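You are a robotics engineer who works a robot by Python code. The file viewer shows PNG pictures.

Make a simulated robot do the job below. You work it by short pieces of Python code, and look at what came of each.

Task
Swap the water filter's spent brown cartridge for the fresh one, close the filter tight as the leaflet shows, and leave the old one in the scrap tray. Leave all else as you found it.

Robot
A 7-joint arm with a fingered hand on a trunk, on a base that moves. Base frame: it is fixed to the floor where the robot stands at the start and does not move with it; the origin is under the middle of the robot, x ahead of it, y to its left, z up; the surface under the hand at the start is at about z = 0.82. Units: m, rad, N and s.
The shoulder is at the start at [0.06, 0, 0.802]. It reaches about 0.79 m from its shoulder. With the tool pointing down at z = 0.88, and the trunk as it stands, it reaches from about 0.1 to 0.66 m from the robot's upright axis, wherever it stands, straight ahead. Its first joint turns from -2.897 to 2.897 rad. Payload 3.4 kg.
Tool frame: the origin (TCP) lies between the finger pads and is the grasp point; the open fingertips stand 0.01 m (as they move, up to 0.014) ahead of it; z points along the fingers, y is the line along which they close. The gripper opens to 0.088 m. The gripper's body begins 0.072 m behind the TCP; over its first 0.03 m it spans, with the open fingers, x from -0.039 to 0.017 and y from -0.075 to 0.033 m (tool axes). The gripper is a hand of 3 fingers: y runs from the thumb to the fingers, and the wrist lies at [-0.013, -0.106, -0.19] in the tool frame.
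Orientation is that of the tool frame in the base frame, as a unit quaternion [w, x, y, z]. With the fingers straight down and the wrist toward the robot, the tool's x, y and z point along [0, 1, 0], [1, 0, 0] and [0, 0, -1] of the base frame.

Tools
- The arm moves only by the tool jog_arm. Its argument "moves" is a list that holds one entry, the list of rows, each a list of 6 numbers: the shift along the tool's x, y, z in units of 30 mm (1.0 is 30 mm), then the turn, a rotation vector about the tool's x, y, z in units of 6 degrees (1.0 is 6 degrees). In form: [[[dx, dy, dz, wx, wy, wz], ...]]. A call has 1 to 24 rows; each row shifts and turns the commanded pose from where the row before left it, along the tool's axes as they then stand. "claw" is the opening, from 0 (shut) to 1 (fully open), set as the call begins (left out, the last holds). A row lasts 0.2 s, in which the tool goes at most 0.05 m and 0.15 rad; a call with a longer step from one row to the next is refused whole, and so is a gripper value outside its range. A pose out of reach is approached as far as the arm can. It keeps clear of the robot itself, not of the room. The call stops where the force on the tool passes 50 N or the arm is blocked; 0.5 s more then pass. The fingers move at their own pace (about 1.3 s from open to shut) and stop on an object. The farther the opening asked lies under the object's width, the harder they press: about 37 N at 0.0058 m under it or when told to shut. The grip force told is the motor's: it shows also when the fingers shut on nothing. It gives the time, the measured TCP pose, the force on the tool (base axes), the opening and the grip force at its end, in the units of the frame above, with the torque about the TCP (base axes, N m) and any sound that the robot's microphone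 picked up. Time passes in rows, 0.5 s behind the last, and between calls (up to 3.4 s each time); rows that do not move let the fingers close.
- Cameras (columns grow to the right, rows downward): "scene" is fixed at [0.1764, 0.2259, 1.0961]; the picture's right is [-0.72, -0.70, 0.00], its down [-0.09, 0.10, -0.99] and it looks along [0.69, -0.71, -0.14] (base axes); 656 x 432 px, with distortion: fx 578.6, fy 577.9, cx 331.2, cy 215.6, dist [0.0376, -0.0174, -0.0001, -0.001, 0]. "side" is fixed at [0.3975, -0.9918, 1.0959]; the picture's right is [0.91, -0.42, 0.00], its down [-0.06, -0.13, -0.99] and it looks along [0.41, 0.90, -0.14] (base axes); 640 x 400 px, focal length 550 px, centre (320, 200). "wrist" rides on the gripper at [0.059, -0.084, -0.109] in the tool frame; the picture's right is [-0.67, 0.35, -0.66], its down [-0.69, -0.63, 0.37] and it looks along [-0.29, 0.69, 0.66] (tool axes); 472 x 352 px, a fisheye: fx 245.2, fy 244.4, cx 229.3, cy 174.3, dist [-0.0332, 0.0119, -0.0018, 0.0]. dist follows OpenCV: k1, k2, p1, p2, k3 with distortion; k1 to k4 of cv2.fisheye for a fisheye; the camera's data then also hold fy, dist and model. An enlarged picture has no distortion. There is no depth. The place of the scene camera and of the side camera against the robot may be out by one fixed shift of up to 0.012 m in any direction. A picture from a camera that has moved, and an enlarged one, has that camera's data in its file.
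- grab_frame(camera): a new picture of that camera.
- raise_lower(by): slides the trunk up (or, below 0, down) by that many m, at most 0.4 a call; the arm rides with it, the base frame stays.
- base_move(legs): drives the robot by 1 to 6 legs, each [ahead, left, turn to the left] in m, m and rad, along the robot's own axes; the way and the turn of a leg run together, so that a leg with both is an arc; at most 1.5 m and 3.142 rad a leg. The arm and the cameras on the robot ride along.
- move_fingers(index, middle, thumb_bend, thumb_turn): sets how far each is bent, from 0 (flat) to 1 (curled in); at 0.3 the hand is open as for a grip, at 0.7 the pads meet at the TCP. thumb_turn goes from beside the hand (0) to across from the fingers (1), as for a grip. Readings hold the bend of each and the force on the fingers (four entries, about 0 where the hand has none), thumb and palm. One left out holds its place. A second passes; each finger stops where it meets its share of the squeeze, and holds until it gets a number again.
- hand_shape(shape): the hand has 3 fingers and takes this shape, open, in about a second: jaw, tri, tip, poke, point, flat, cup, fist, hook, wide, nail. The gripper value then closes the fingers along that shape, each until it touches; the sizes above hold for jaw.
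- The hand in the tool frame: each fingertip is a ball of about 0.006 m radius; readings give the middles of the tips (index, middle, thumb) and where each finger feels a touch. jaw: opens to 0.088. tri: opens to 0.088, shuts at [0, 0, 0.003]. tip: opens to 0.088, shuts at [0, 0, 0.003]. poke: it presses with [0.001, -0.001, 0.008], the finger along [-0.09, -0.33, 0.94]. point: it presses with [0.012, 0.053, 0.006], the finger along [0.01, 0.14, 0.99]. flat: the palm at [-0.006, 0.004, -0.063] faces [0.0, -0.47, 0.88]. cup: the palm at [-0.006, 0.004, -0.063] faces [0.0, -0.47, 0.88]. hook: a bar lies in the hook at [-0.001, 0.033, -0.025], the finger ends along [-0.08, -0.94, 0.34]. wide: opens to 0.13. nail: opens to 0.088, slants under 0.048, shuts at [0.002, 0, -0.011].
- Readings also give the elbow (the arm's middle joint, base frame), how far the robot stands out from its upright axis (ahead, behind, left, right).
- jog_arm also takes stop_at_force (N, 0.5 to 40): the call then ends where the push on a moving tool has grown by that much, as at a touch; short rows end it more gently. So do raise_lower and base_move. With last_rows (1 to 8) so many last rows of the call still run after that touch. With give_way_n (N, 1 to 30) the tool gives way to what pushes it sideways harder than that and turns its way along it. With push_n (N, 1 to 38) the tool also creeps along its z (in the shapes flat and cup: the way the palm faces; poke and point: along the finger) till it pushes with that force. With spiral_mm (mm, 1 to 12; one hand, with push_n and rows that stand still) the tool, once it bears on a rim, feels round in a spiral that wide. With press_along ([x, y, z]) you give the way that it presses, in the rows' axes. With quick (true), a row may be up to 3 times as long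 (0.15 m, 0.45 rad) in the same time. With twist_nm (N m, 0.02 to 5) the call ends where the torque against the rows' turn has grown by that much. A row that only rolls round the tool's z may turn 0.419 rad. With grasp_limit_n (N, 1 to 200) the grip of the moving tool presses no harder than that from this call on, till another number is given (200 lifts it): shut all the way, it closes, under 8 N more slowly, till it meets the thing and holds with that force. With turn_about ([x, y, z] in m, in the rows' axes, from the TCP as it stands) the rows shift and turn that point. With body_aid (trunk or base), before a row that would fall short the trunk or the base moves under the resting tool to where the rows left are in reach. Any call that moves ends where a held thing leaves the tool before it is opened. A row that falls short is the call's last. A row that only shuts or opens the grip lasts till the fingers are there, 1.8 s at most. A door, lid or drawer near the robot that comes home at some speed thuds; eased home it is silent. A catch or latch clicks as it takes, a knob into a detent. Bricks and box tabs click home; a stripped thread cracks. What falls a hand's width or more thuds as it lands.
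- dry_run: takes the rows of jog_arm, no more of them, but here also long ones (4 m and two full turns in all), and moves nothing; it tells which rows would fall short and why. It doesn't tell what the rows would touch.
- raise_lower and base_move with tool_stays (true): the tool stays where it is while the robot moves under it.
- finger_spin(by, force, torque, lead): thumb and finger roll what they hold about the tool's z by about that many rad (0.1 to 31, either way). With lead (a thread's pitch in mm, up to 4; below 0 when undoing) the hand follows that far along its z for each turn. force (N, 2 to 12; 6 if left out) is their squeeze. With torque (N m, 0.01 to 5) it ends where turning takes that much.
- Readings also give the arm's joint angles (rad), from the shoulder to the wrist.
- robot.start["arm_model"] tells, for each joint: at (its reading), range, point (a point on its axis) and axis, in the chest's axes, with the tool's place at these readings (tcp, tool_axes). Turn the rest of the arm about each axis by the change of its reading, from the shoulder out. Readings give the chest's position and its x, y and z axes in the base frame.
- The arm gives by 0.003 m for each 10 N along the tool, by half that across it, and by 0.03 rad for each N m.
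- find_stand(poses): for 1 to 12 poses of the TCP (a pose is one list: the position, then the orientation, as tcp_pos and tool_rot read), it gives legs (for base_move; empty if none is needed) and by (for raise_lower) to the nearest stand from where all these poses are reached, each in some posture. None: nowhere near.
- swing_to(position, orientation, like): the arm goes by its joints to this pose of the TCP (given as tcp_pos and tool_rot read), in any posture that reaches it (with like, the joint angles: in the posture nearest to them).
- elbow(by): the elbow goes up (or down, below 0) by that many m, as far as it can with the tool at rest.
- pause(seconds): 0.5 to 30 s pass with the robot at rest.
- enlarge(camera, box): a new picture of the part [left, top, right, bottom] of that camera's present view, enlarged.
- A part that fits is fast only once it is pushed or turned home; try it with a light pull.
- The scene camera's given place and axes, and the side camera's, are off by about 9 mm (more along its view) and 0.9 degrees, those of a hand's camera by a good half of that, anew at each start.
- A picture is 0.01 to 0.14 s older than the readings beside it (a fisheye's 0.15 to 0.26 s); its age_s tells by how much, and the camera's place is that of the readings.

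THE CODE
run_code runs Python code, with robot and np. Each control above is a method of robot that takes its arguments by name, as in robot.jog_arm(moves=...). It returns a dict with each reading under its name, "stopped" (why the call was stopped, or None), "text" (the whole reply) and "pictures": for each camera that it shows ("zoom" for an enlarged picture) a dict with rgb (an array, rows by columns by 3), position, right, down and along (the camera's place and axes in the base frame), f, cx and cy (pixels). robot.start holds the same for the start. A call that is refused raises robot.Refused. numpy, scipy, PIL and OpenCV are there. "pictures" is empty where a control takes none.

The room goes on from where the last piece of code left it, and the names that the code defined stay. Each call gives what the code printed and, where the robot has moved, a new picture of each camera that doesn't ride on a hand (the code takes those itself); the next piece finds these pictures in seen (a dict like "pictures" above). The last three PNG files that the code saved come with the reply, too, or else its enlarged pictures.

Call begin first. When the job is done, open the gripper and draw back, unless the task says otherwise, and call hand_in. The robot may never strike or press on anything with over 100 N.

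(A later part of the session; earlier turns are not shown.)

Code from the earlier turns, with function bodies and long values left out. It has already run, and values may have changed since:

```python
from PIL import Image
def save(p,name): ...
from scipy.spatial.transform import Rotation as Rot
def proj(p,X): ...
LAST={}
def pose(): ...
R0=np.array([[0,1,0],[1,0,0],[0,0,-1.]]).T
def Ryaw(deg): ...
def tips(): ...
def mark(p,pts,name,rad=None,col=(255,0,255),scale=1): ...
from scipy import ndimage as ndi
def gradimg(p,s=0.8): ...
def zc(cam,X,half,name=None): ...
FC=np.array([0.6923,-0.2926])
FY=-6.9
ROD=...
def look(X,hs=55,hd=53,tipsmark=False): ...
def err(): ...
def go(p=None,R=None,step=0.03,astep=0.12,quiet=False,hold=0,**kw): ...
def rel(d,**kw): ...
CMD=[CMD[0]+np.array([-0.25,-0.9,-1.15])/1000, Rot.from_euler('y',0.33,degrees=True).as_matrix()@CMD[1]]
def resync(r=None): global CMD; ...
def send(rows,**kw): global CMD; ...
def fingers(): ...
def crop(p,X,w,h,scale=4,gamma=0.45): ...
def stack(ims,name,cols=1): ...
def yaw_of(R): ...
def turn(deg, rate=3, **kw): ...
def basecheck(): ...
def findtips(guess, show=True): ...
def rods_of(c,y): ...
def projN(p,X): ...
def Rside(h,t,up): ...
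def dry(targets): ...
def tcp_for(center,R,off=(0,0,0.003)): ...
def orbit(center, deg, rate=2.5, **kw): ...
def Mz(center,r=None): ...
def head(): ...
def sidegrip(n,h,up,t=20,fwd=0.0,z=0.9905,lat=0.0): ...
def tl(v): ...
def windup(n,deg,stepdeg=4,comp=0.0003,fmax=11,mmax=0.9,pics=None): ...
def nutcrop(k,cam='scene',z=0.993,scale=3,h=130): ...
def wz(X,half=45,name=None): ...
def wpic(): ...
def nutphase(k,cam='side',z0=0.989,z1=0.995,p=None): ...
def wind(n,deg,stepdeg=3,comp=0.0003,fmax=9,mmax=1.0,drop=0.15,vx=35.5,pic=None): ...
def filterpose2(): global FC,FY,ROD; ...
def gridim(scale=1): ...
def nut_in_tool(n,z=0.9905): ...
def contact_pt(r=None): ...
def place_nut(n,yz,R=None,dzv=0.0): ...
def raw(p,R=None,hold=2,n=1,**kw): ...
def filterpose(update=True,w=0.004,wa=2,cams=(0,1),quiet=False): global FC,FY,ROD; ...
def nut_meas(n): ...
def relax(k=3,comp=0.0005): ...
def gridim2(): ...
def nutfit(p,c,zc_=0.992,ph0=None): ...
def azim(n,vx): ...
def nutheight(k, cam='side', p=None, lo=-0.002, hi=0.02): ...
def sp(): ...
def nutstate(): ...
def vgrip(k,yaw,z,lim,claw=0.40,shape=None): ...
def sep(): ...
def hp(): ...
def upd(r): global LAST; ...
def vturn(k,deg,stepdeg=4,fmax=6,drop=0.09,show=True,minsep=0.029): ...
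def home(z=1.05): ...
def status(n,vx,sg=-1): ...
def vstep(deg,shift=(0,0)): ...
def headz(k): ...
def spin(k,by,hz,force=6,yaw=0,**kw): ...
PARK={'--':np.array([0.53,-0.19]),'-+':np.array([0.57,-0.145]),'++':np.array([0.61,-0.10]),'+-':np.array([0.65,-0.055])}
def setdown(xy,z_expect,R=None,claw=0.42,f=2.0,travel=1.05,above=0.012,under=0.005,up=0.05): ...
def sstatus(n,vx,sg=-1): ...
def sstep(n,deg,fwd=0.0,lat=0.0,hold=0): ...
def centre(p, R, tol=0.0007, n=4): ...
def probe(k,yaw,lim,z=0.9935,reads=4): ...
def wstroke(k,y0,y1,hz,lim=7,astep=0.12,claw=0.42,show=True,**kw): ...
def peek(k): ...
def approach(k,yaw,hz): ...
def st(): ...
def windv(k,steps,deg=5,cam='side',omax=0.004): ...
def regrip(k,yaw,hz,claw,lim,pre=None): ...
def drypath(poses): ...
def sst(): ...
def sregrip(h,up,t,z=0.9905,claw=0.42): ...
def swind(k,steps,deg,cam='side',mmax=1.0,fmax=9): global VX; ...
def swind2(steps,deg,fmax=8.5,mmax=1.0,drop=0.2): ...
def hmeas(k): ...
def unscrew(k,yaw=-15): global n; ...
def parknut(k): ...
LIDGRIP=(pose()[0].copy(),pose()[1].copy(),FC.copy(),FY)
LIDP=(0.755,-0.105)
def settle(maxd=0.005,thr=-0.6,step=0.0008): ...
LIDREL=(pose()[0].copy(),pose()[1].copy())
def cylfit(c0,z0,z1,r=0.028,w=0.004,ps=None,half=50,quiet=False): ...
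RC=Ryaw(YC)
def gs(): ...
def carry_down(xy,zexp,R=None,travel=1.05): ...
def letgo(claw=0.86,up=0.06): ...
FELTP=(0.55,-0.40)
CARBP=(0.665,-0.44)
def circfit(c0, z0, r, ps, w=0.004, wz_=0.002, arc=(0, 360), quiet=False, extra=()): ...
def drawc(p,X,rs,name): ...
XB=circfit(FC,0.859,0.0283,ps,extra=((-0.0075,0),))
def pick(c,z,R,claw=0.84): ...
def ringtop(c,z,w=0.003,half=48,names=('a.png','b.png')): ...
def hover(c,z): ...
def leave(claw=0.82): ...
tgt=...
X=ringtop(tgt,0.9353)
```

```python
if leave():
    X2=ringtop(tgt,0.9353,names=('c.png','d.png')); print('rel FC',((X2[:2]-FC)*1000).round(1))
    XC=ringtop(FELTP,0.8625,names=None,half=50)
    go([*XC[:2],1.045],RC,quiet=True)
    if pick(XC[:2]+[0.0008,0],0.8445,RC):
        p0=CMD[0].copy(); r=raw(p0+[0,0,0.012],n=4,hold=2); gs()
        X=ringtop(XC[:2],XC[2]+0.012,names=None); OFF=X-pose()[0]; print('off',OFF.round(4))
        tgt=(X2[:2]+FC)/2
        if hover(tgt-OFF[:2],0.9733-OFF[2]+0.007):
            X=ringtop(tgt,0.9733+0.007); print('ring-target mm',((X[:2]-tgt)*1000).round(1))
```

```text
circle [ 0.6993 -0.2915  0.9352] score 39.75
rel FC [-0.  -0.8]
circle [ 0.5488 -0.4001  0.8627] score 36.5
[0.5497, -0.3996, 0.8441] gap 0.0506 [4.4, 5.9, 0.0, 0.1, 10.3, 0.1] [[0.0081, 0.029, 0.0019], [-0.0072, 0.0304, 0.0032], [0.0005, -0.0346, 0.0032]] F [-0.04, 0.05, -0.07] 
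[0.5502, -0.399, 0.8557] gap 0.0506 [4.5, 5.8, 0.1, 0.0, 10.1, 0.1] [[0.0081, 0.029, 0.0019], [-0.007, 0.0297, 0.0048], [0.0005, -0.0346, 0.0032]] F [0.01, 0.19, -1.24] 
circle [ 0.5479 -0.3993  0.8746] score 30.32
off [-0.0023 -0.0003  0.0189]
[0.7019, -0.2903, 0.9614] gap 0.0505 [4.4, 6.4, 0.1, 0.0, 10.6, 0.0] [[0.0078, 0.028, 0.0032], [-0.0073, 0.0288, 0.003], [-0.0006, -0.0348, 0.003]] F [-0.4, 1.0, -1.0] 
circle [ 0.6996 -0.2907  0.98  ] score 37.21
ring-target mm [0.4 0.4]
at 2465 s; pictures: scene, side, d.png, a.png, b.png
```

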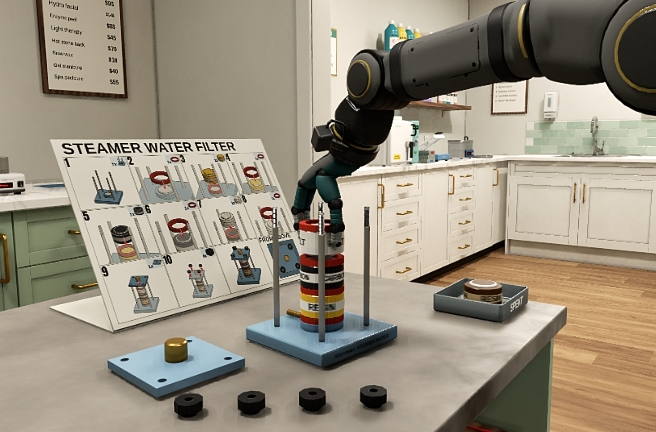

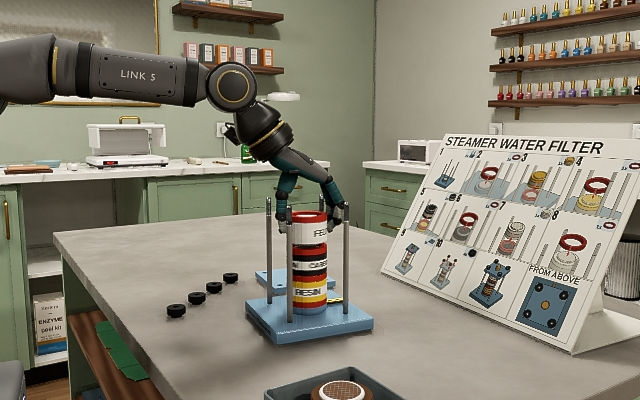

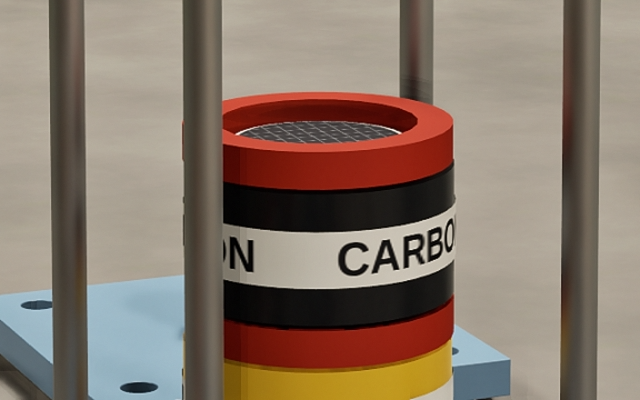

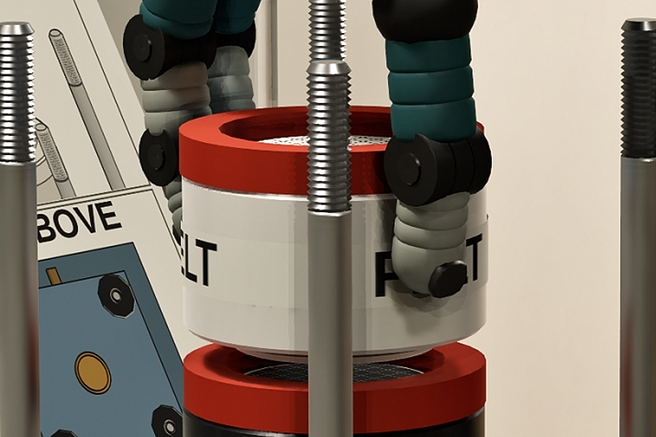

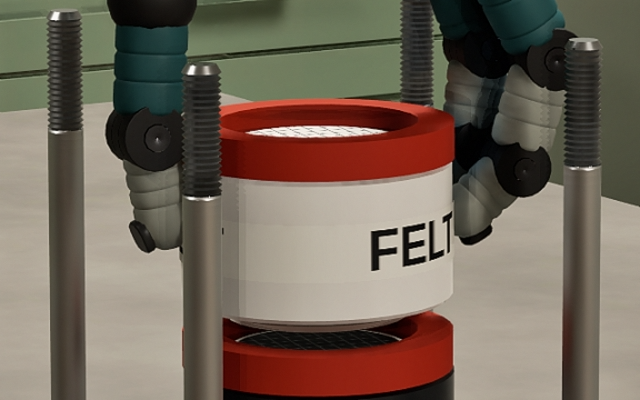

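```python
r=go([*CMD[0][:2],CMD[0][2]-0.012],step=0.001,stop_at_force=2.0,quiet=True); gs()
r=settle(thr=0.3,maxd=0.003)
X=ringtop(tgt,0.9733); print(((X[:2]-FC)*1000).round(1))
```

```text
!! ["stopped in row 10: the force on the tool changed by as much as was asked; the commanded pose now lies on the row's line, as far along as the tool got"]
[0.7019, -0.2909, 0.9541] gap 0.0505 [4.7, 6.5, 0.1, 0.1, 10.7, 0.1] [[0.0078, 0.028, 0.0032], [-0.0073, 0.0288, 0.003], [-0.0006, -0.0348, 0.003]] F [-0.6, 0.2, -1.1] stopped in row 10: the force on the tool changed by as much as was asked; the commanded pose now lies on the row's line, as far along as the tool got
settled [0.7017, -0.2908, 0.9537] [0.41, -0.19, 2.22]
circle [ 0.6992 -0.2907  0.9731] score 39.49
[-0.  -0.1]
at 2469 s; pictures: scene, side, a.png, b.png
```

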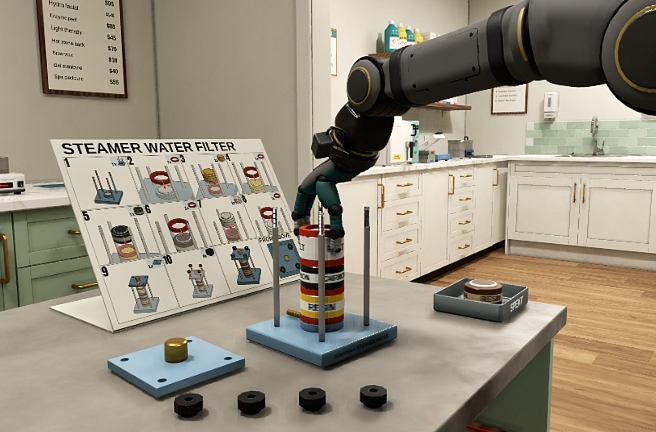

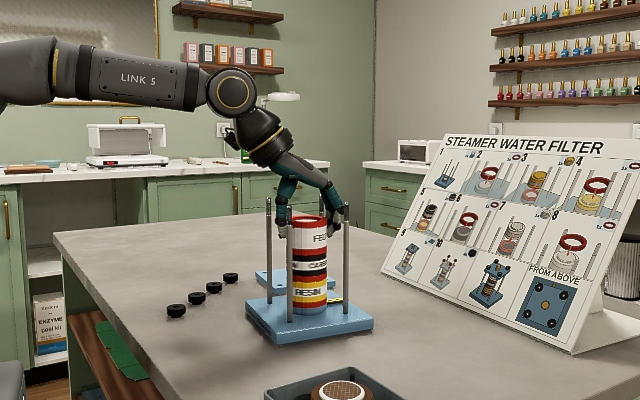

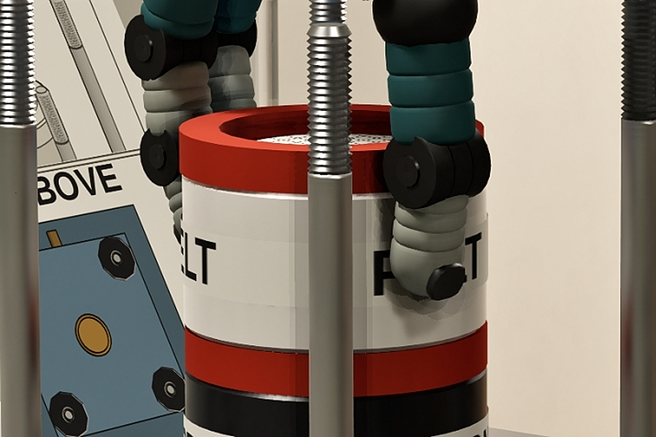

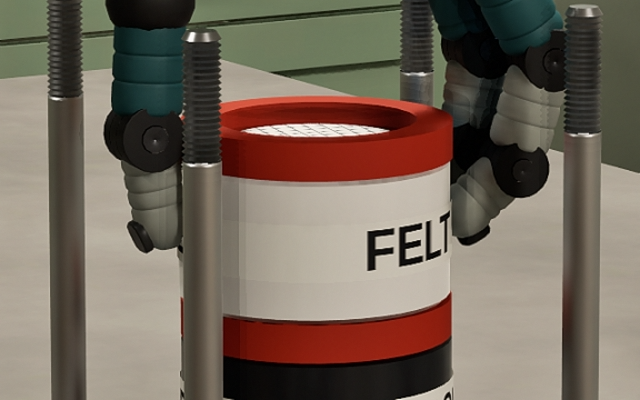

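```python
if leave():
    X3=ringtop(tgt,0.9733,names=None); print('rel FC',((X3[:2]-FC)*1000).round(1))
    go([0.70,-0.13,1.04],R0,claw=0.45,quiet=True)
    pl=zc('scene',[*LIDP,0.845],60)
    XK=circfit(LIDP,0.8565,0.0112,[pl],w=0.004,wz_=0.0001); drawc(pl,XK,(0.0112,0.013),'a.png')
    print(LIDREL[0],LIDGRIP[0]-[*LIDGRIP[2],0])
    c=LIDREL[0][:2]
    go([*c,0.90],R0,step=0.02,quiet=True); centre([*c,0.875],R0,n=2)
    r=go([*c,0.8485],R0,step=0.005,stop_at_force=3,quiet=True); centre([*c,0.8485],R0); gs()
    B=zc('scene',[*LIDP,0.845],60); mark(B,tips(),'b.png',0.006)
```

```text
circle [ 0.6992 -0.2911  0.9732] score 44.31
rel FC [-0.1 -0.4]
circle [ 0.7545 -0.106   0.8564] score 10.96
[ 0.7551 -0.1039  0.8497] [0.0009 0.0008 0.9974]
[0.755, -0.1036, 0.8488] gap 0.0385 [0.1, 0.1, 0.1, 0.0, 0.1, 0.0] [[0.0072, 0.0258, 0.0037], [-0.0069, 0.0257, 0.0023], [0.0, -0.0256, 0.0031]] F [0.17, 0.13, -0.01]
at 2487 s; pictures: scene, side, a.png, b.png
```

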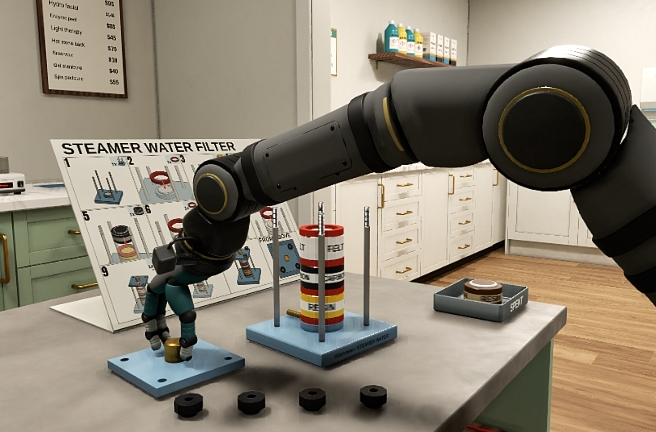

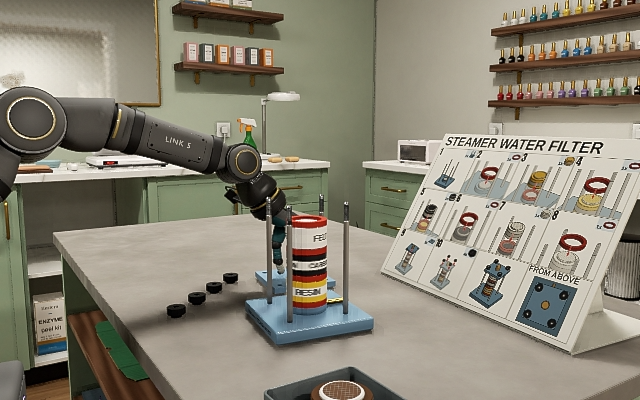

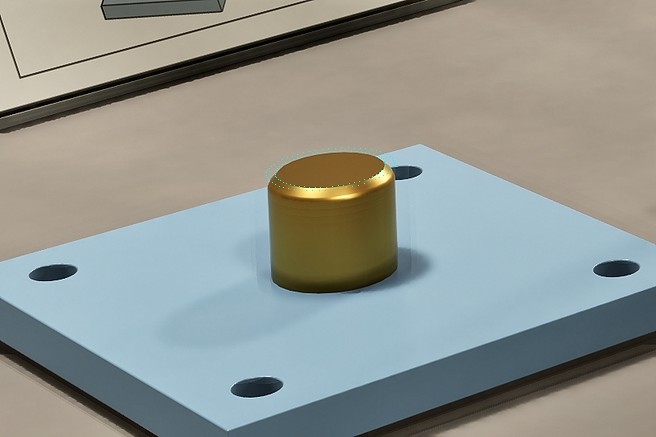

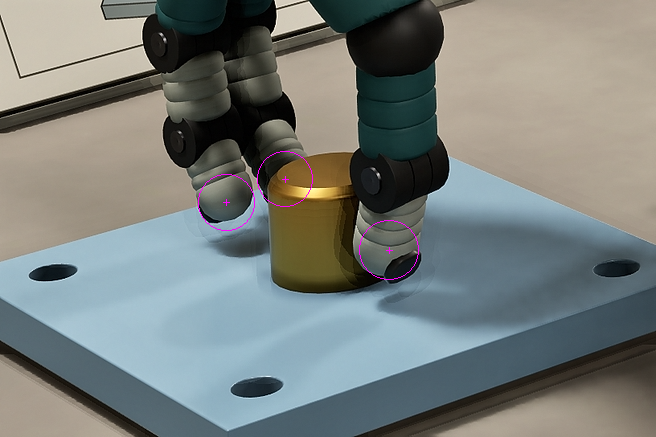

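```python
raw(CMD[0]+[-0.0003,-0.0015,0],hold=1)
r=go(claw=0.0,hold=3,grasp_limit_n=7,quiet=True); r=go(claw=0.0,hold=2,grasp_limit_n=15,quiet=True); gs()
r=go(CMD[0]+[0,0,0.015],step=0.003,quiet=True,hold=2); gs()
go([0.74,-0.12,0.95],step=0.012,quiet=True); go([0.71,-0.14,1.045],step=0.012,quiet=True); gs()
go([FC[0]+0.0009,FC[1]+0.0008,1.045],step=0.012,quiet=True); go([FC[0]+0.0009,FC[1]+0.0008,1.034],step=0.005,quiet=True); centre([FC[0]+0.0009,FC[1]+0.0008,1.034],R0,n=2); gs()
def lidfit(x0,ps,h=0.054,th=0.010,fit_h=False,quiet=False):
    G=[]
    for p in ps:
        im=(np.asarray(p['rgb']).astype(float)/255)**0.6*255; q=dict(p); q['rgb']=im; G.append(q)
    E={ 'scene':[((-1,1,0),(1,1,0)),((-1,1,0),(-1,-1,0)),((-1,1,1),(1,1,1)),((-1,1,1),(-1,-1,1)),((-1,1,0),(-1,1,1)),((1,1,0),(1,1,1)),((-1,-1,0),(-1,-1,1))],
        'side':[((-1,-1,0),(1,-1,0)),((-1,1,0),(-1,-1,0)),((-1,-1,1),(1,-1,1)),((-1,1,1),(-1,-1,1)),((-1,1,0),(-1,1,1)),((1,-1,0),(1,-1,1)),((-1,-1,0),(-1,-1,1))]}
    s_=np.linspace(0.1,0.9,20)[:,None]
    def make(sig):
        GG=[[np.asarray(x) for x in gradimg(q,sig)] for q in G]
        def sc(x):
            R=Rot.from_euler('zyx',x[3:6],degrees=True).as_matrix(); hh=x[6]/1000 if fit_h else h; s=0
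            for p,(gx,gy),cam in zip(ps,GG,('scene','side')):
                for a,b in E[cam]:
                    P=np.array([a,b],float)*[hh,hh,-th]@R.T+x[:3]/1000; X=P[0]+s_*(P[1]-P[0]); u,v=projN(p,X); tx,ty=u[-1]-u[0],v[-1]-v[0]; L=np.hypot(tx,ty)
                    e=0
                    for ch in range(3): e=e+((-ty*ndi.map_coordinates(gx[...,ch],[v,u],order=1)+tx*ndi.map_coordinates(gy[...,ch],[v,u],order=1))/L)**2
                    s+=np.sqrt(np.sqrt(e).mean())
            return s
        return sc
    from scipy.optimize import minimize
    x=np.array(list(np.array(x0[:3])*1000)+list(x0[3:6])+([h*1000] if fit_h else []),float)
    for sig,st_ in ((5,1.5),(2.5,0.7),(1.0,0.3)):
        sc=make(sig); o=minimize(lambda y:-sc(y),x,method='Nelder-Mead',options=dict(initial_simplex=np.vstack([x,x+np.eye(len(x))*st_]),maxfev=900,xatol=0.02,fatol=0.002)); x=o.x
    if not quiet: print('lid rel FC mm',(x[:2]-FC*1000).round(2),'ztop',round(x[2]/1000,4),'yaw-FY',round(x[3]-FY,2),'tilt',x[4:6].round(2),x[6:],'score',round(-o.fun,2))
    return x
def drawlid(p,x,name,h=0.054,th=0.010):
    from PIL import ImageDraw
    im=Image.fromarray(np.asarray(p['rgb'])).copy(); d=ImageDraw.Draw(im); R=Rot.from_euler('zyx',x[3:6],degrees=True).as_matrix()
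    for a in (-1,1):
        for b in (-1,1):
            for c_ in (0,1):
                u,v=proj(p,R@np.array([a*h,b*h,-c_*th])+x[:3]/1000); d.ellipse([u-2,v-2,u+2,v+2],outline=(255,0,255))
    im.save(name)
ps=[zc('scene',[*FC,1.005],70),zc('side',[*FC,1.005],66)]
x=lidfit([*FC,1.0185,FY,0,0],ps,h=0.0555,fit_h=True); LH=x[6]/1000
drawlid(ps[0],x,'a.png',LH); drawlid(ps[1],x,'b.png',LH)
```

```text
[0.7548, -0.1048, 0.8485] gap 0.0179 [4.5, 5.2, 0.1, 0.1, 9.7, 0.0] [[0.0072, 0.013, 0.003], [-0.0077, 0.0134, 0.0032], [0.0007, -0.0183, 0.0029]] F [-0.13, 0.35, -0.1] 
[0.7538, -0.1047, 0.8634] gap 0.0167 [6.8, 8.4, 0.0, 0.0, 14.3, 0.0] [[0.0072, 0.013, 0.003], [-0.0077, 0.0134, 0.0032], [0.0007, -0.0183, 0.0029]] F [-0.05, -0.18, -3.42] 
[0.71, -0.1403, 1.0446] gap 0.0167 [7.1, 9.0, 0.1, 0.0, 14.1, 0.1] [[0.0072, 0.013, 0.003], [-0.0077, 0.0134, 0.0032], [-0.0013, -0.0168, 0.0032]] F [0.9, 0.4, -4.7] 
[0.6997, -0.2907, 1.0342] gap 0.0166 [7.9, 8.9, 0.1, 0.0, 14.4, 0.0] [[0.0072, 0.013, 0.003], [-0.0077, 0.0134, 0.0032], [-0.0003, -0.0184, 0.0034]] F [-0.3, 0.2, -4.2] 
lid rel FC mm [-0.14  0.06] ztop 1.0189 yaw-FY 1.33 tilt [0.54 0.01] [55.8452] score 82.29
at 2503 s; pictures: scene, side, a.png, b.png
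```

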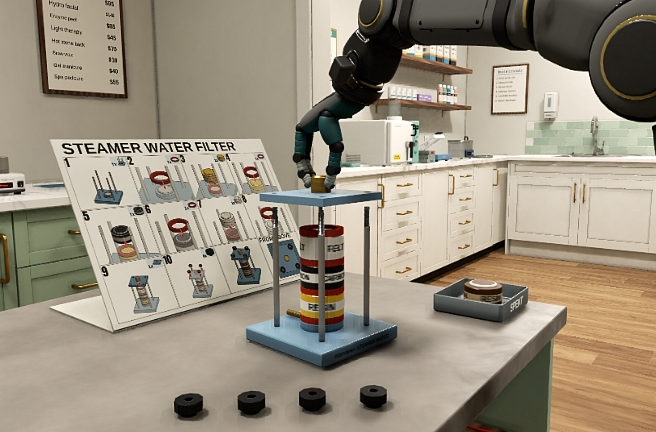

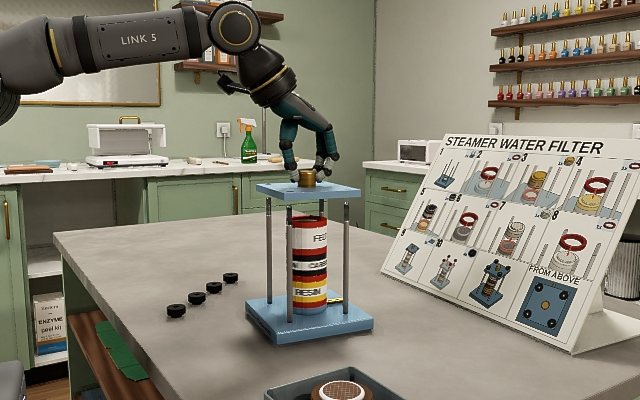

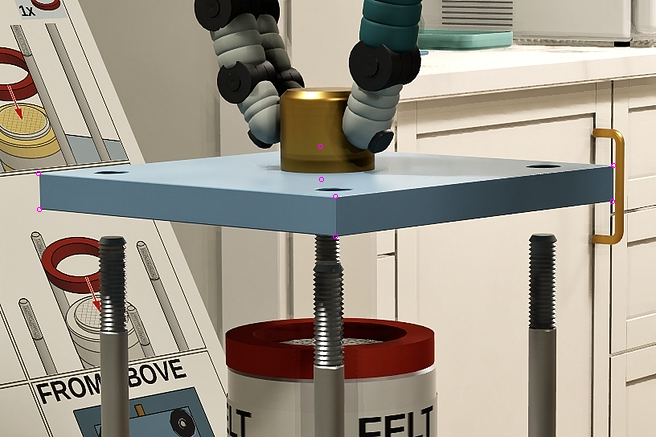

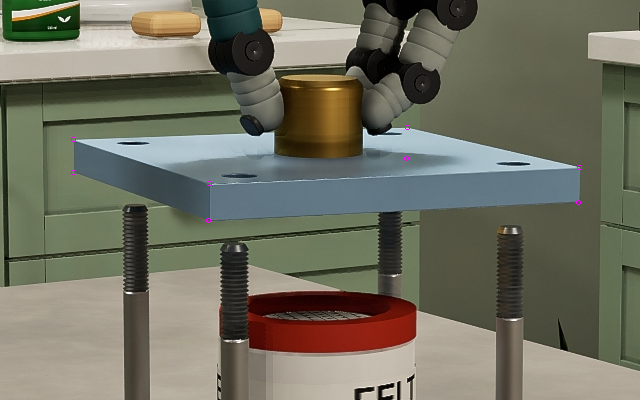

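```python
def lidcorr(x,dz=0):
    Q=Rot.from_euler('z',-(x[3]-FY),degrees=True).as_matrix()
    return raw(CMD[0]+[*(FC-x[:2]/1000),dz],Q@CMD[1],n=3,hold=2)
lidcorr(x,-0.006)
ps=[zc('scene',[*FC,1.0],70),zc('side',[*FC,1.0],66)]
x=lidfit([*FC,1.013,FY,0.5,0],ps,h=LH)
if np.linalg.norm(x[:2]/1000-FC)>0.0005 or abs(x[3]-FY)>0.4:
    lidcorr(x); ps=[zc('scene',[*FC,1.0],70),zc('side',[*FC,1.0],66)]; x=lidfit([*FC,1.013,FY,0.5,0],ps,h=LH)
r=go([*CMD[0][:2],CMD[0][2]-0.018],step=0.001,stop_at_force=2.5,quiet=True); gs()
ps=[zc('scene',[*FC,0.99],70),zc('side',[*FC,0.99],66)]; x=lidfit([*FC,LAST['tcp_pos'][2]-0.0153,FY,0.5,0],ps,h=LH)
save(ps[0],'a.png'); save(ps[1],'b.png')
```

```text
lid rel FC mm [0.47 0.98] ztop 1.013 yaw-FY 0.63 tilt [0.22 0.23] [] score 78.22
lid rel FC mm [-0.13 -0.33] ztop 1.0131 yaw-FY 1.94 tilt [-0.03  0.51] [] score 81.05
   !! ["stopped in row 7: the force on the tool changed by as much as was asked; the commanded pose now lies on the row's line, as far along as the tool got"]
[0.701, -0.2904, 1.0237] gap 0.0166 [8.8, 8.2, 0.0, 0.0, 14.4, 0.1] [[0.0072, 0.0127, 0.0026], [-0.0077, 0.0134, 0.0032], [0.0009, -0.0188, 0.0024]] F [0.2, 1.0, -3.3] stopped in row 7: the force on the tool changed by as much as was asked; the commanded pose now lies on the row's line, as far along as the tool got
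lid rel FC mm [0.08 0.49] ztop 1.0091 yaw-FY -0.93 tilt [-0.07  0.1 ] [] score 80.84
at 2507 s; pictures: scene, side, a.png, b.png
```

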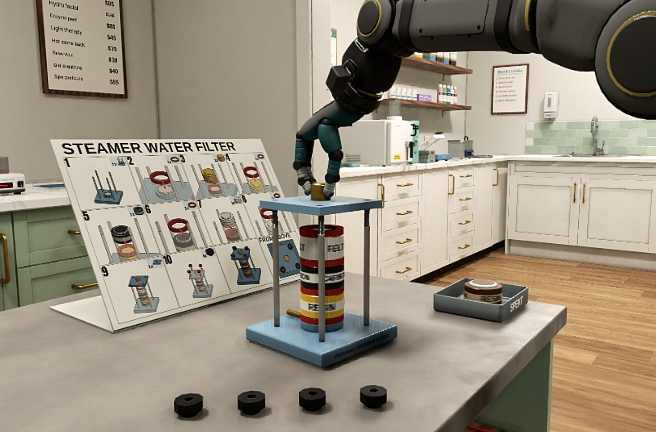

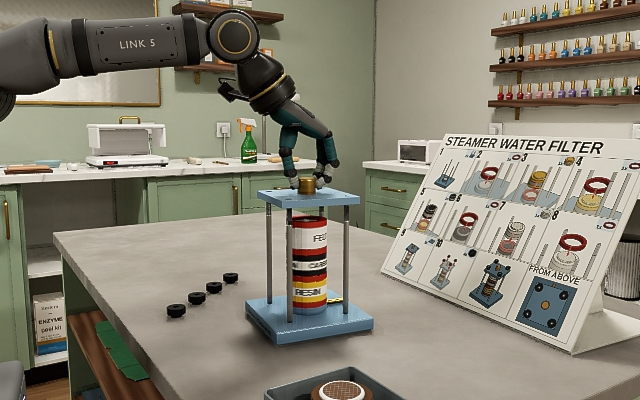

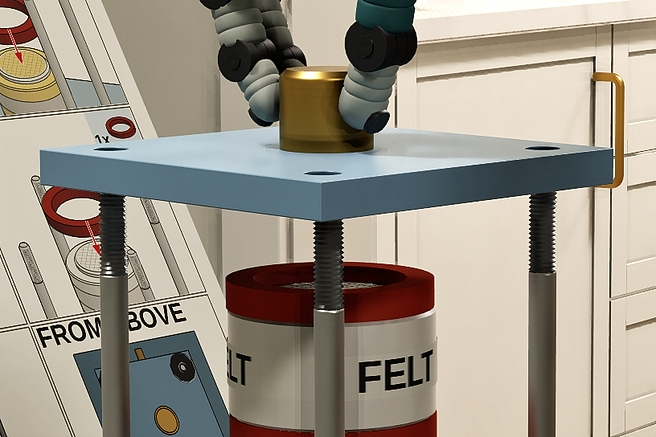

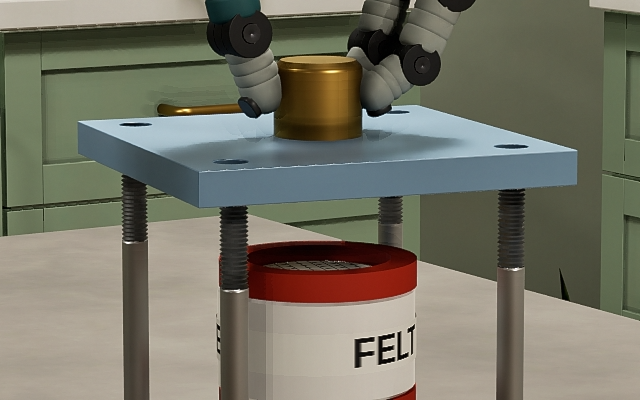

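```python
lidcorr(x); gs()
ps=[zc('scene',[*FC,0.99],70),zc('side',[*FC,0.99],66)]; x=lidfit([*FC,1.009,FY,0,0],ps,h=LH)
r=go([*CMD[0][:2],CMD[0][2]-0.012],step=0.001,stop_at_force=2.5,quiet=True); gs()
ps=[zc('scene',[*FC,0.99],70),zc('side',[*FC,0.99],66)]; x=lidfit([*FC,LAST['tcp_pos'][2]-0.015,FY,0,0],ps,h=LH)
save(ps[0],'a.png'); save(ps[1],'b.png')
```

```text
[0.6996, -0.2907, 1.0245] gap 0.0172 [8.1, 8.5, 0.0, 0.1, 13.8, 0.1] [[0.0072, 0.0127, 0.0026], [-0.0077, 0.0134, 0.0032], [0.0001, -0.018, 0.0022]] F [0.06, -0.01, -3.74] 
lid rel FC mm [-0.37 -0.82] ztop 1.01 yaw-FY 0.33 tilt [0.3  0.58] [] score 79.59
[0.701, -0.291, 1.013] gap 0.017 [8.0, 8.4, 0.0, 0.0, 14.1, 0.0] [[0.0072, 0.0127, 0.0026], [-0.0077, 0.0134, 0.0032], [0.0001, -0.018, 0.0022]] F [-0.6, -0.7, -3.3] 
lid rel FC mm [-0.76 -0.88] ztop 0.9989 yaw-FY -0.04 tilt [0.44 1.43] [] score 84.35
at 2511 s; pictures: scene, side, a.png, b.png
```

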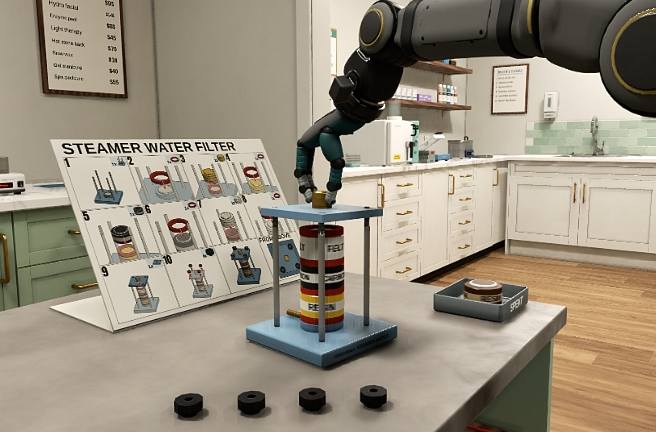

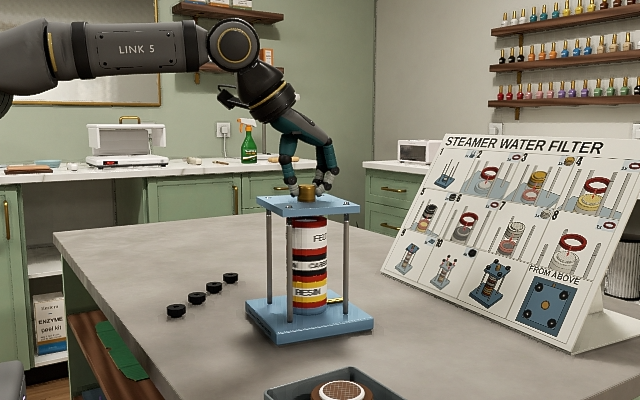

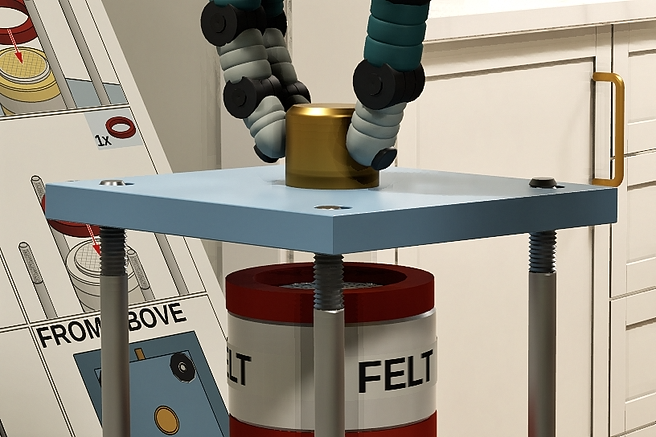

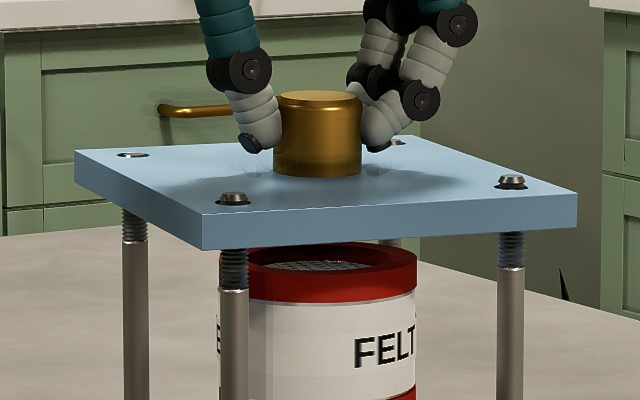

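```python
raw(CMD[0]+[0.0006,0.0006,0],hold=1)
r=go([*CMD[0][:2],1.004],step=0.0015,stop_at_force=2.5,quiet=True,hold=1); gs()
ps=[zc('scene',[*FC,0.99],70),zc('side',[*FC,0.99],66)]; x=lidfit([*FC,LAST['tcp_pos'][2]-0.015,FY,0,0],ps,h=LH)
raw(CMD[0]+[*(X3[:2]-x[:2]/1000)*0.8,0],hold=1)
r=go([*CMD[0][:2],0.993],step=0.001,stop_at_force=3,quiet=True); gs()
r=settle(thr=0.0,maxd=0.004)
ps=[zc('scene',[*FC,0.98],70),zc('side',[*FC,0.98],66)]; x=lidfit([*FC,0.9835,FY,0,0],ps,h=LH)
save(ps[0],'a.png'); save(ps[1],'b.png')
```

```text
[0.7007, -0.2923, 1.0044] gap 0.0168 [7.2, 8.1, 0.1, 0.1, 13.4, 0.0] [[0.0072, 0.0127, 0.0026], [-0.0077, 0.0134, 0.0032], [0.0001, -0.0178, 0.0027]] F [-0.4, 1.0, -4.4] 
lid rel FC mm [ 0.17 -0.25] ztop 0.9902 yaw-FY 0.74 tilt [0.29 2.52] [] score 85.9
   !! ["stopped in row 10: the force on the tool changed by as much as was asked; the commanded pose now lies on the row's line, as far along as the tool got"]
[0.7025, -0.2902, 0.9974] gap 0.0165 [7.5, 8.5, 0.0, 0.0, 14.5, 0.1] [[0.0072, 0.0127, 0.0026], [-0.0077, 0.0134, 0.0032], [-0.0003, -0.0178, 0.0039]] F [-1.2, 1.2, -1.5] stopped in row 10: the force on the tool changed by as much as was asked; the commanded pose now lies on the row's line, as far along as the tool got
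settled [0.7008, -0.2904, 0.9978] [-0.37, 0.94, 0.01]
lid rel FC mm [-0.03 -0.77] ztop 0.9831 yaw-FY 0.03 tilt [-0.15 -0.06] [] score 86.26
at 2518 s; pictures: scene, side, a.png, b.png
```

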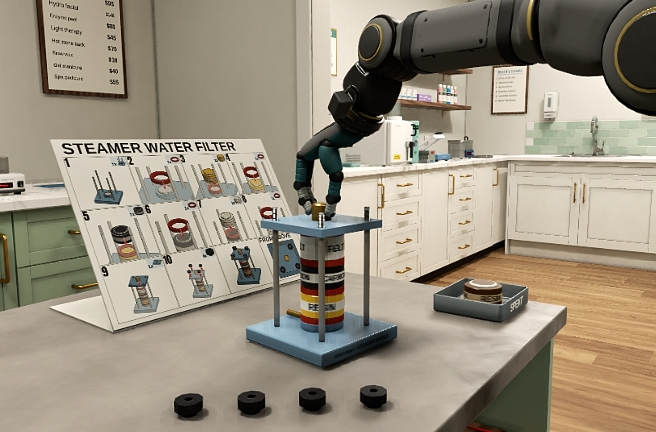

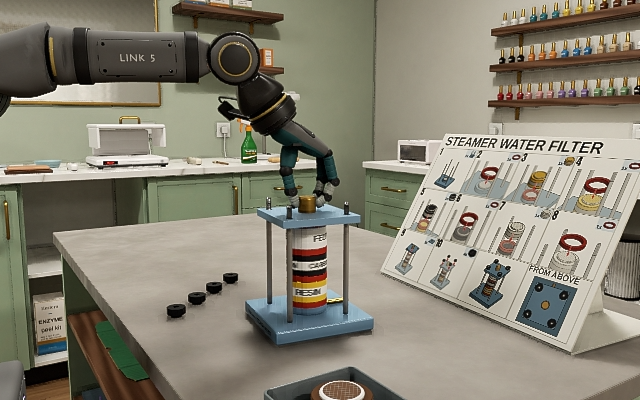

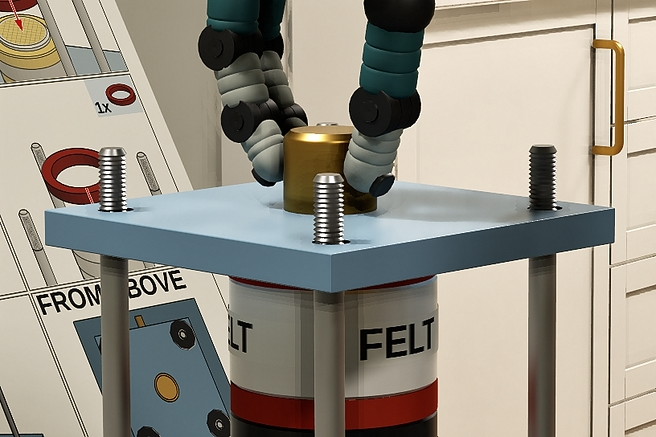

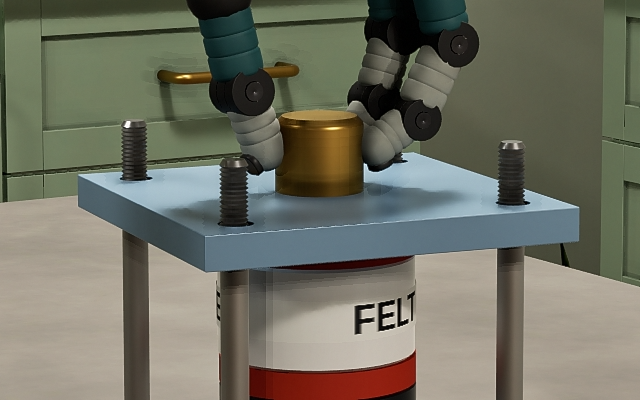

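```python
go(claw=0.45,hold=3,quiet=True); resync(); go(CMD[0]+[0,0,0.045],step=0.01,quiet=True)
resync(robot.hand_shape(shape='tip')); go(claw=0.42,hold=2,quiet=True); resync()
filterpose(w=0.002,wa=1)
def decafit(c0,z0,ps,w=0.003,quiet=False):
    G=[]
    for p in ps:
        im=(np.asarray(p['rgb']).astype(float)/255)**0.45*255; q=dict(p); q['rgb']=im; G.append([np.asarray(x) for x in gradimg(q,1.0)])
    s_=np.linspace(0.15,0.85,5)
    def sc(x):
        a=np.radians(x[3]+36*np.arange(11)); V=np.column_stack([x[0]/1000+0.014*np.cos(a),x[1]/1000+0.014*np.sin(a),np.full(11,x[2]/1000)])
        X=(V[:-1,None]+s_[None,:,None]*(V[1:]-V[:-1])[:,None]).reshape(-1,3); T=np.repeat(V[1:]-V[:-1],5,0); s=0
        for p,(gx,gy) in zip(ps,G):
            u,v=projN(p,X); u2,v2=projN(p,X+0.01*T); tx,ty=u2-u,v2-v; L=np.hypot(tx,ty)+1e-9; e=0
            for ch in range(3): e=e+((-ty*ndi.map_coordinates(gx[...,ch],[v,u],order=1)+tx*ndi.map_coordinates(gy[...,ch],[v,u],order=1))/L)**2
            s+=np.sqrt(np.sqrt(e)).mean()
        return s
    best=max((sc([c0[0]*1000+i,c0[1]*1000+j,z0*1000,ph]),i,j,ph) for i in np.arange(-w*1000,w*1000+.1,0.75) for j in np.arange(-w*1000,w*1000+.1,0.75) for ph in range(0,36,6))
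    from scipy.optimize import minimize
    x0=np.array([c0[0]*1000+best[1],c0[1]*1000+best[2],z0*1000,best[3]])
    o=minimize(lambda x:-sc(x),x0,method='Nelder-Mead',options=dict(initial_simplex=np.vstack([x0,x0+np.diag([.4,.4,.3,2])])))
    if not quiet: print('nut',(o.x[:3]/1000).round(4),'phase',round(o.x[3]%36,1),'score',round(-o.fun,2))
    return np.array([*(o.x[:3]/1000),o.x[3]%36])
NP={}; ims=[]
for k in PARK:
    ps=[zc('scene',[*PARK[k],0.83],35),zc('side',[*PARK[k],0.83],35)]
    NP[k]=decafit(PARK[k],0.8365,ps)
    for p,nm in zip(ps,'ab'): drawc(p,NP[k][:3],(0.014,0.005),'t.png'); ims.append(Image.open('t.png').copy().resize((492,328)))
stack(ims,'a.png',cols=2)
```

```text
filter [ 0.6992 -0.2907] -0.5 score 84.15 shift mm [-0.02  0.  ]
nut [ 0.5303 -0.1918  0.8358] phase 25.1 score 9.1
nut [ 0.5707 -0.1456  0.8358] phase 29.2 score 9.75
nut [ 0.6098 -0.1014  0.8364] phase 31.0 score 6.83
nut [ 0.6507 -0.0555  0.8362] phase 32.3 score 8.54
at 2524 s; pictures: scene, side, t.png, a.png
```

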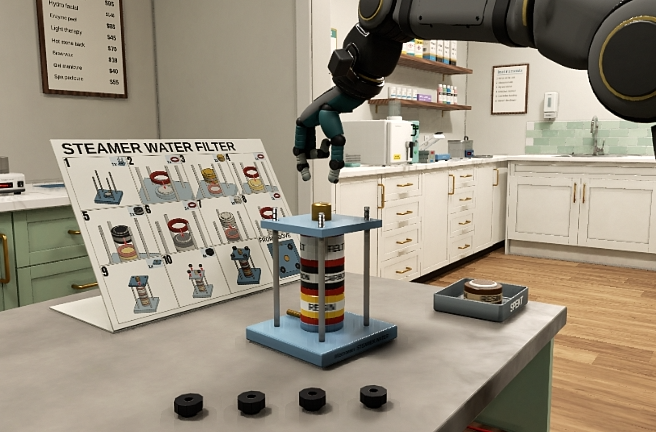

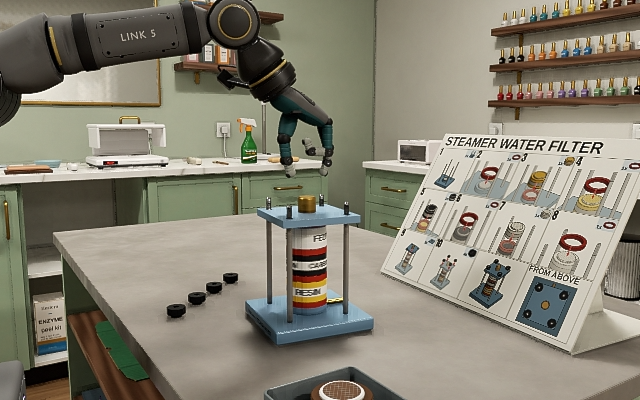

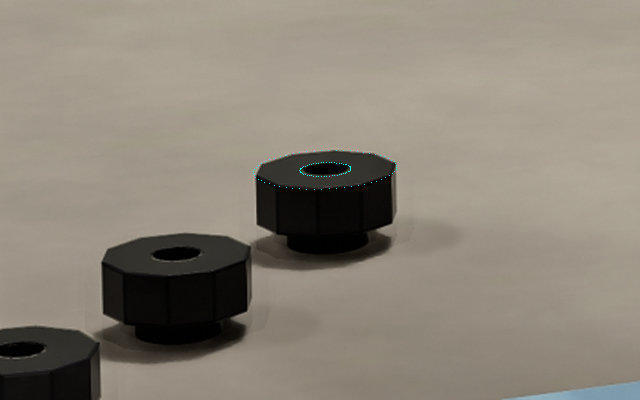

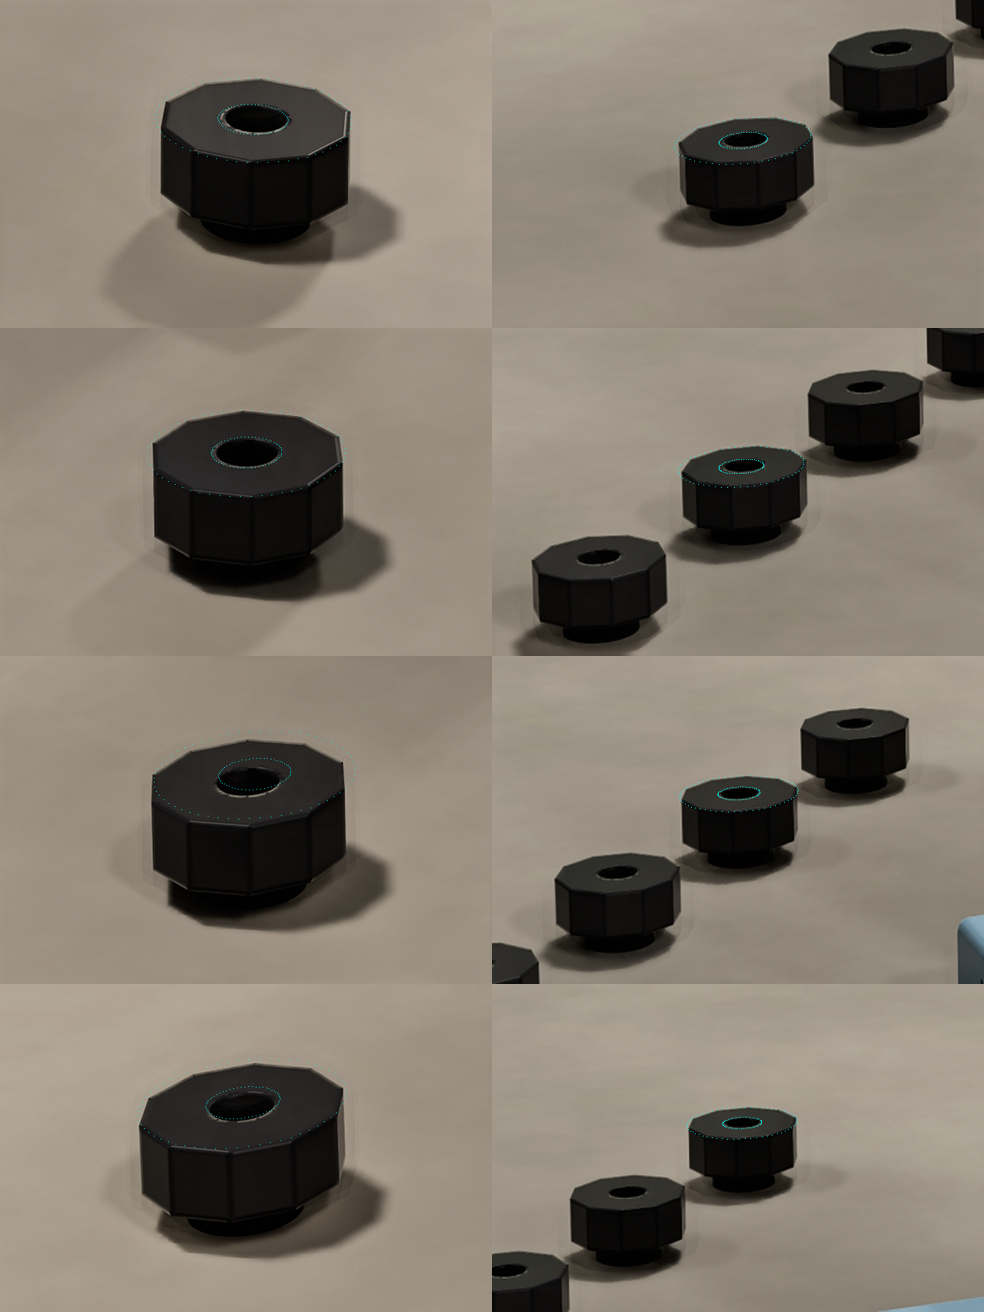

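```python
NP['++'][:2]=(0.6103,-0.1004)
def picknut(k,yaw):
    c=NP[k][:2]; R=Ryaw(yaw)
    go([*CMD[0][:2],1.04],step=0.02,quiet=True); go([*c,1.04],R,claw=0.42,quiet=True); go([*c,0.86],R,quiet=True,step=0.025); centre([*c,0.855],R,n=2)
    r=go([*c,0.8338],R,step=0.005,stop_at_force=3,quiet=True)
    if r['stopped']: gs(); return False
    centre([*c,0.8338],R)
    r=go(claw=0.0,hold=4,grasp_limit_n=7,quiet=True); gs()
    go(CMD[0]+[0,0,0.03],step=0.008,quiet=True); go([*CMD[0][:2],1.04],step=0.025,quiet=True); gs()
    return LAST['finger_gap']>0.012
def nuthover(k,yaw,z=1.0155):
    n=ROD[k]; R=Ryaw(yaw)
    go([*n,1.04],R,step=0.02,astep=0.08,quiet=True); go([*n,z],R,step=0.006,quiet=True); centre([*n,z],R,n=2)
def nutlook(k,z,names=('a.png','b.png')):
    n=ROD[k]; ps=[zc('scene',[*n,z-0.008],26),zc('side',[*n,z-0.008],26)]
    from PIL import ImageDraw
    for p,nm in zip(ps,names):
        im=Image.fromarray((255*(np.asarray(p['rgb'])/255.)**0.6).astype(np.uint8)); d=ImageDraw.Draw(im)
        v=n-p['position'][:2]; v/=np.linalg.norm(v); t=np.array([-v[1],v[0]])
        for s in (-0.008,0,0.008):
            a=proj(p,[*(n+s*t),z-0.02]); b=proj(p,[*(n+s*t),z+0.008]); d.line([tuple(a),tuple(b)],fill=(0,255,255))
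        im.save(nm)
    return ps
k='--'
if picknut(k,7): nuthover(k,7); ps=nutlook(k,1.013); gs()
```

```text
[0.5301, -0.1921, 0.8336] gap 0.0245 [5.8, 0.1, 0.0, 0.0, 5.9, 0.0] [[0.0002, 0.0177, 0.0028], [-0.0069, -0.0027, -0.0487], [-0.0004, -0.018, 0.0024]] F [0.02, -0.24, 0.18] 
[0.528, -0.1933, 1.0401] gap 0.0245 [5.8, 0.0, 0.1, 0.0, 5.8, 0.1] [[-0.0004, 0.0168, 0.0023], [-0.007, -0.0018, -0.0499], [-0.0004, -0.018, 0.0024]] F [0.6, -0.5, 0.2] 
[0.6551, -0.3324, 1.0137] gap 0.0239 [6.0, 0.1, 0.1, 0.0, 6.0, 0.1] [[-0.0004, 0.0168, 0.0023], [-0.007, -0.0018, -0.0499], [0.0005, -0.0177, 0.0015]] F [-0.1, 0.4, -0.2]
at 2549 s; pictures: scene, side, a.png, b.png
```

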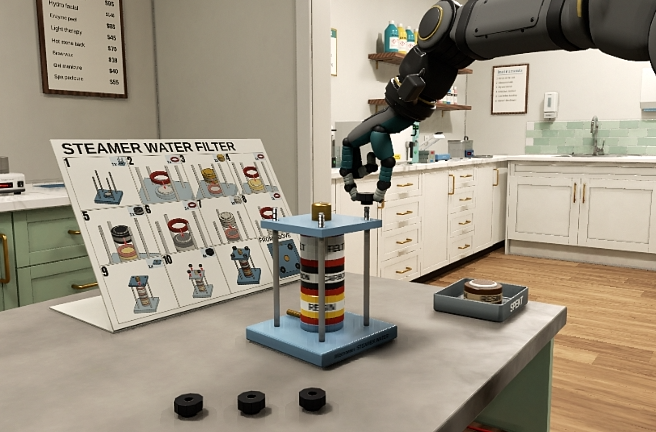

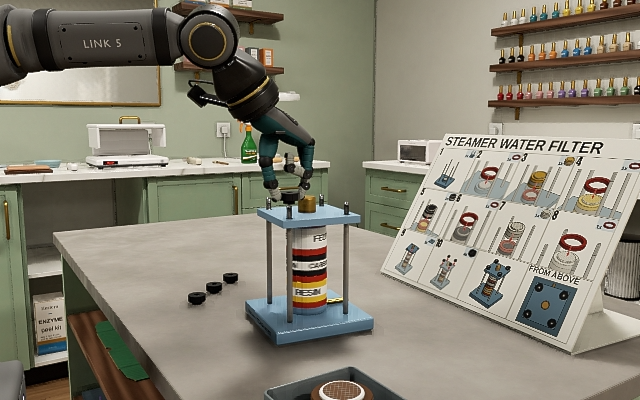

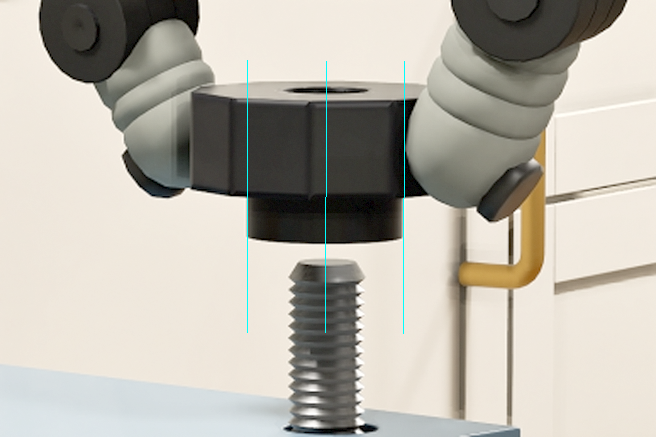

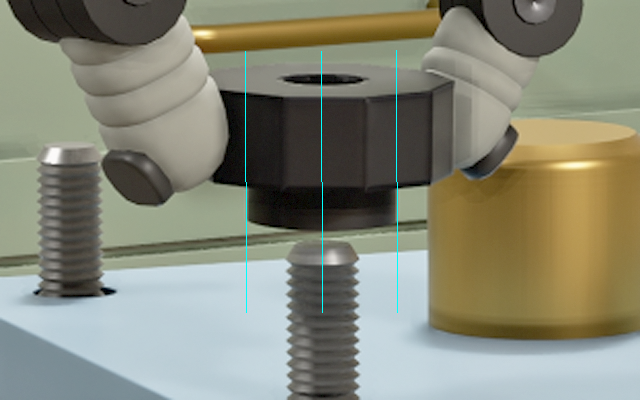

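```python
n=ROD[k]
r=go([*CMD[0][:2],0.993],step=0.001,stop_at_force=2.0,quiet=True); gs()
ps=nutlook(k,1.0)
```

```text
!! ["stopped in row 20: the force on the tool changed by as much as was asked; the commanded pose now lies on the row's line, as far along as the tool got"]
[0.6556, -0.332, 0.9974] gap 0.0241 [6.0, 0.1, 0.0, 0.0, 6.4, 0.0] [[-0.0004, 0.0168, 0.0023], [-0.007, -0.0018, -0.0499], [0.0003, -0.0178, 0.0023]] F [-0.2, 0.3, 1.4] stopped in row 20: the force on the tool changed by as much as was asked; the commanded pose now lies on the row's line, as far along as the tool got
at 2553 s; pictures: scene, side, a.png, b.png
```

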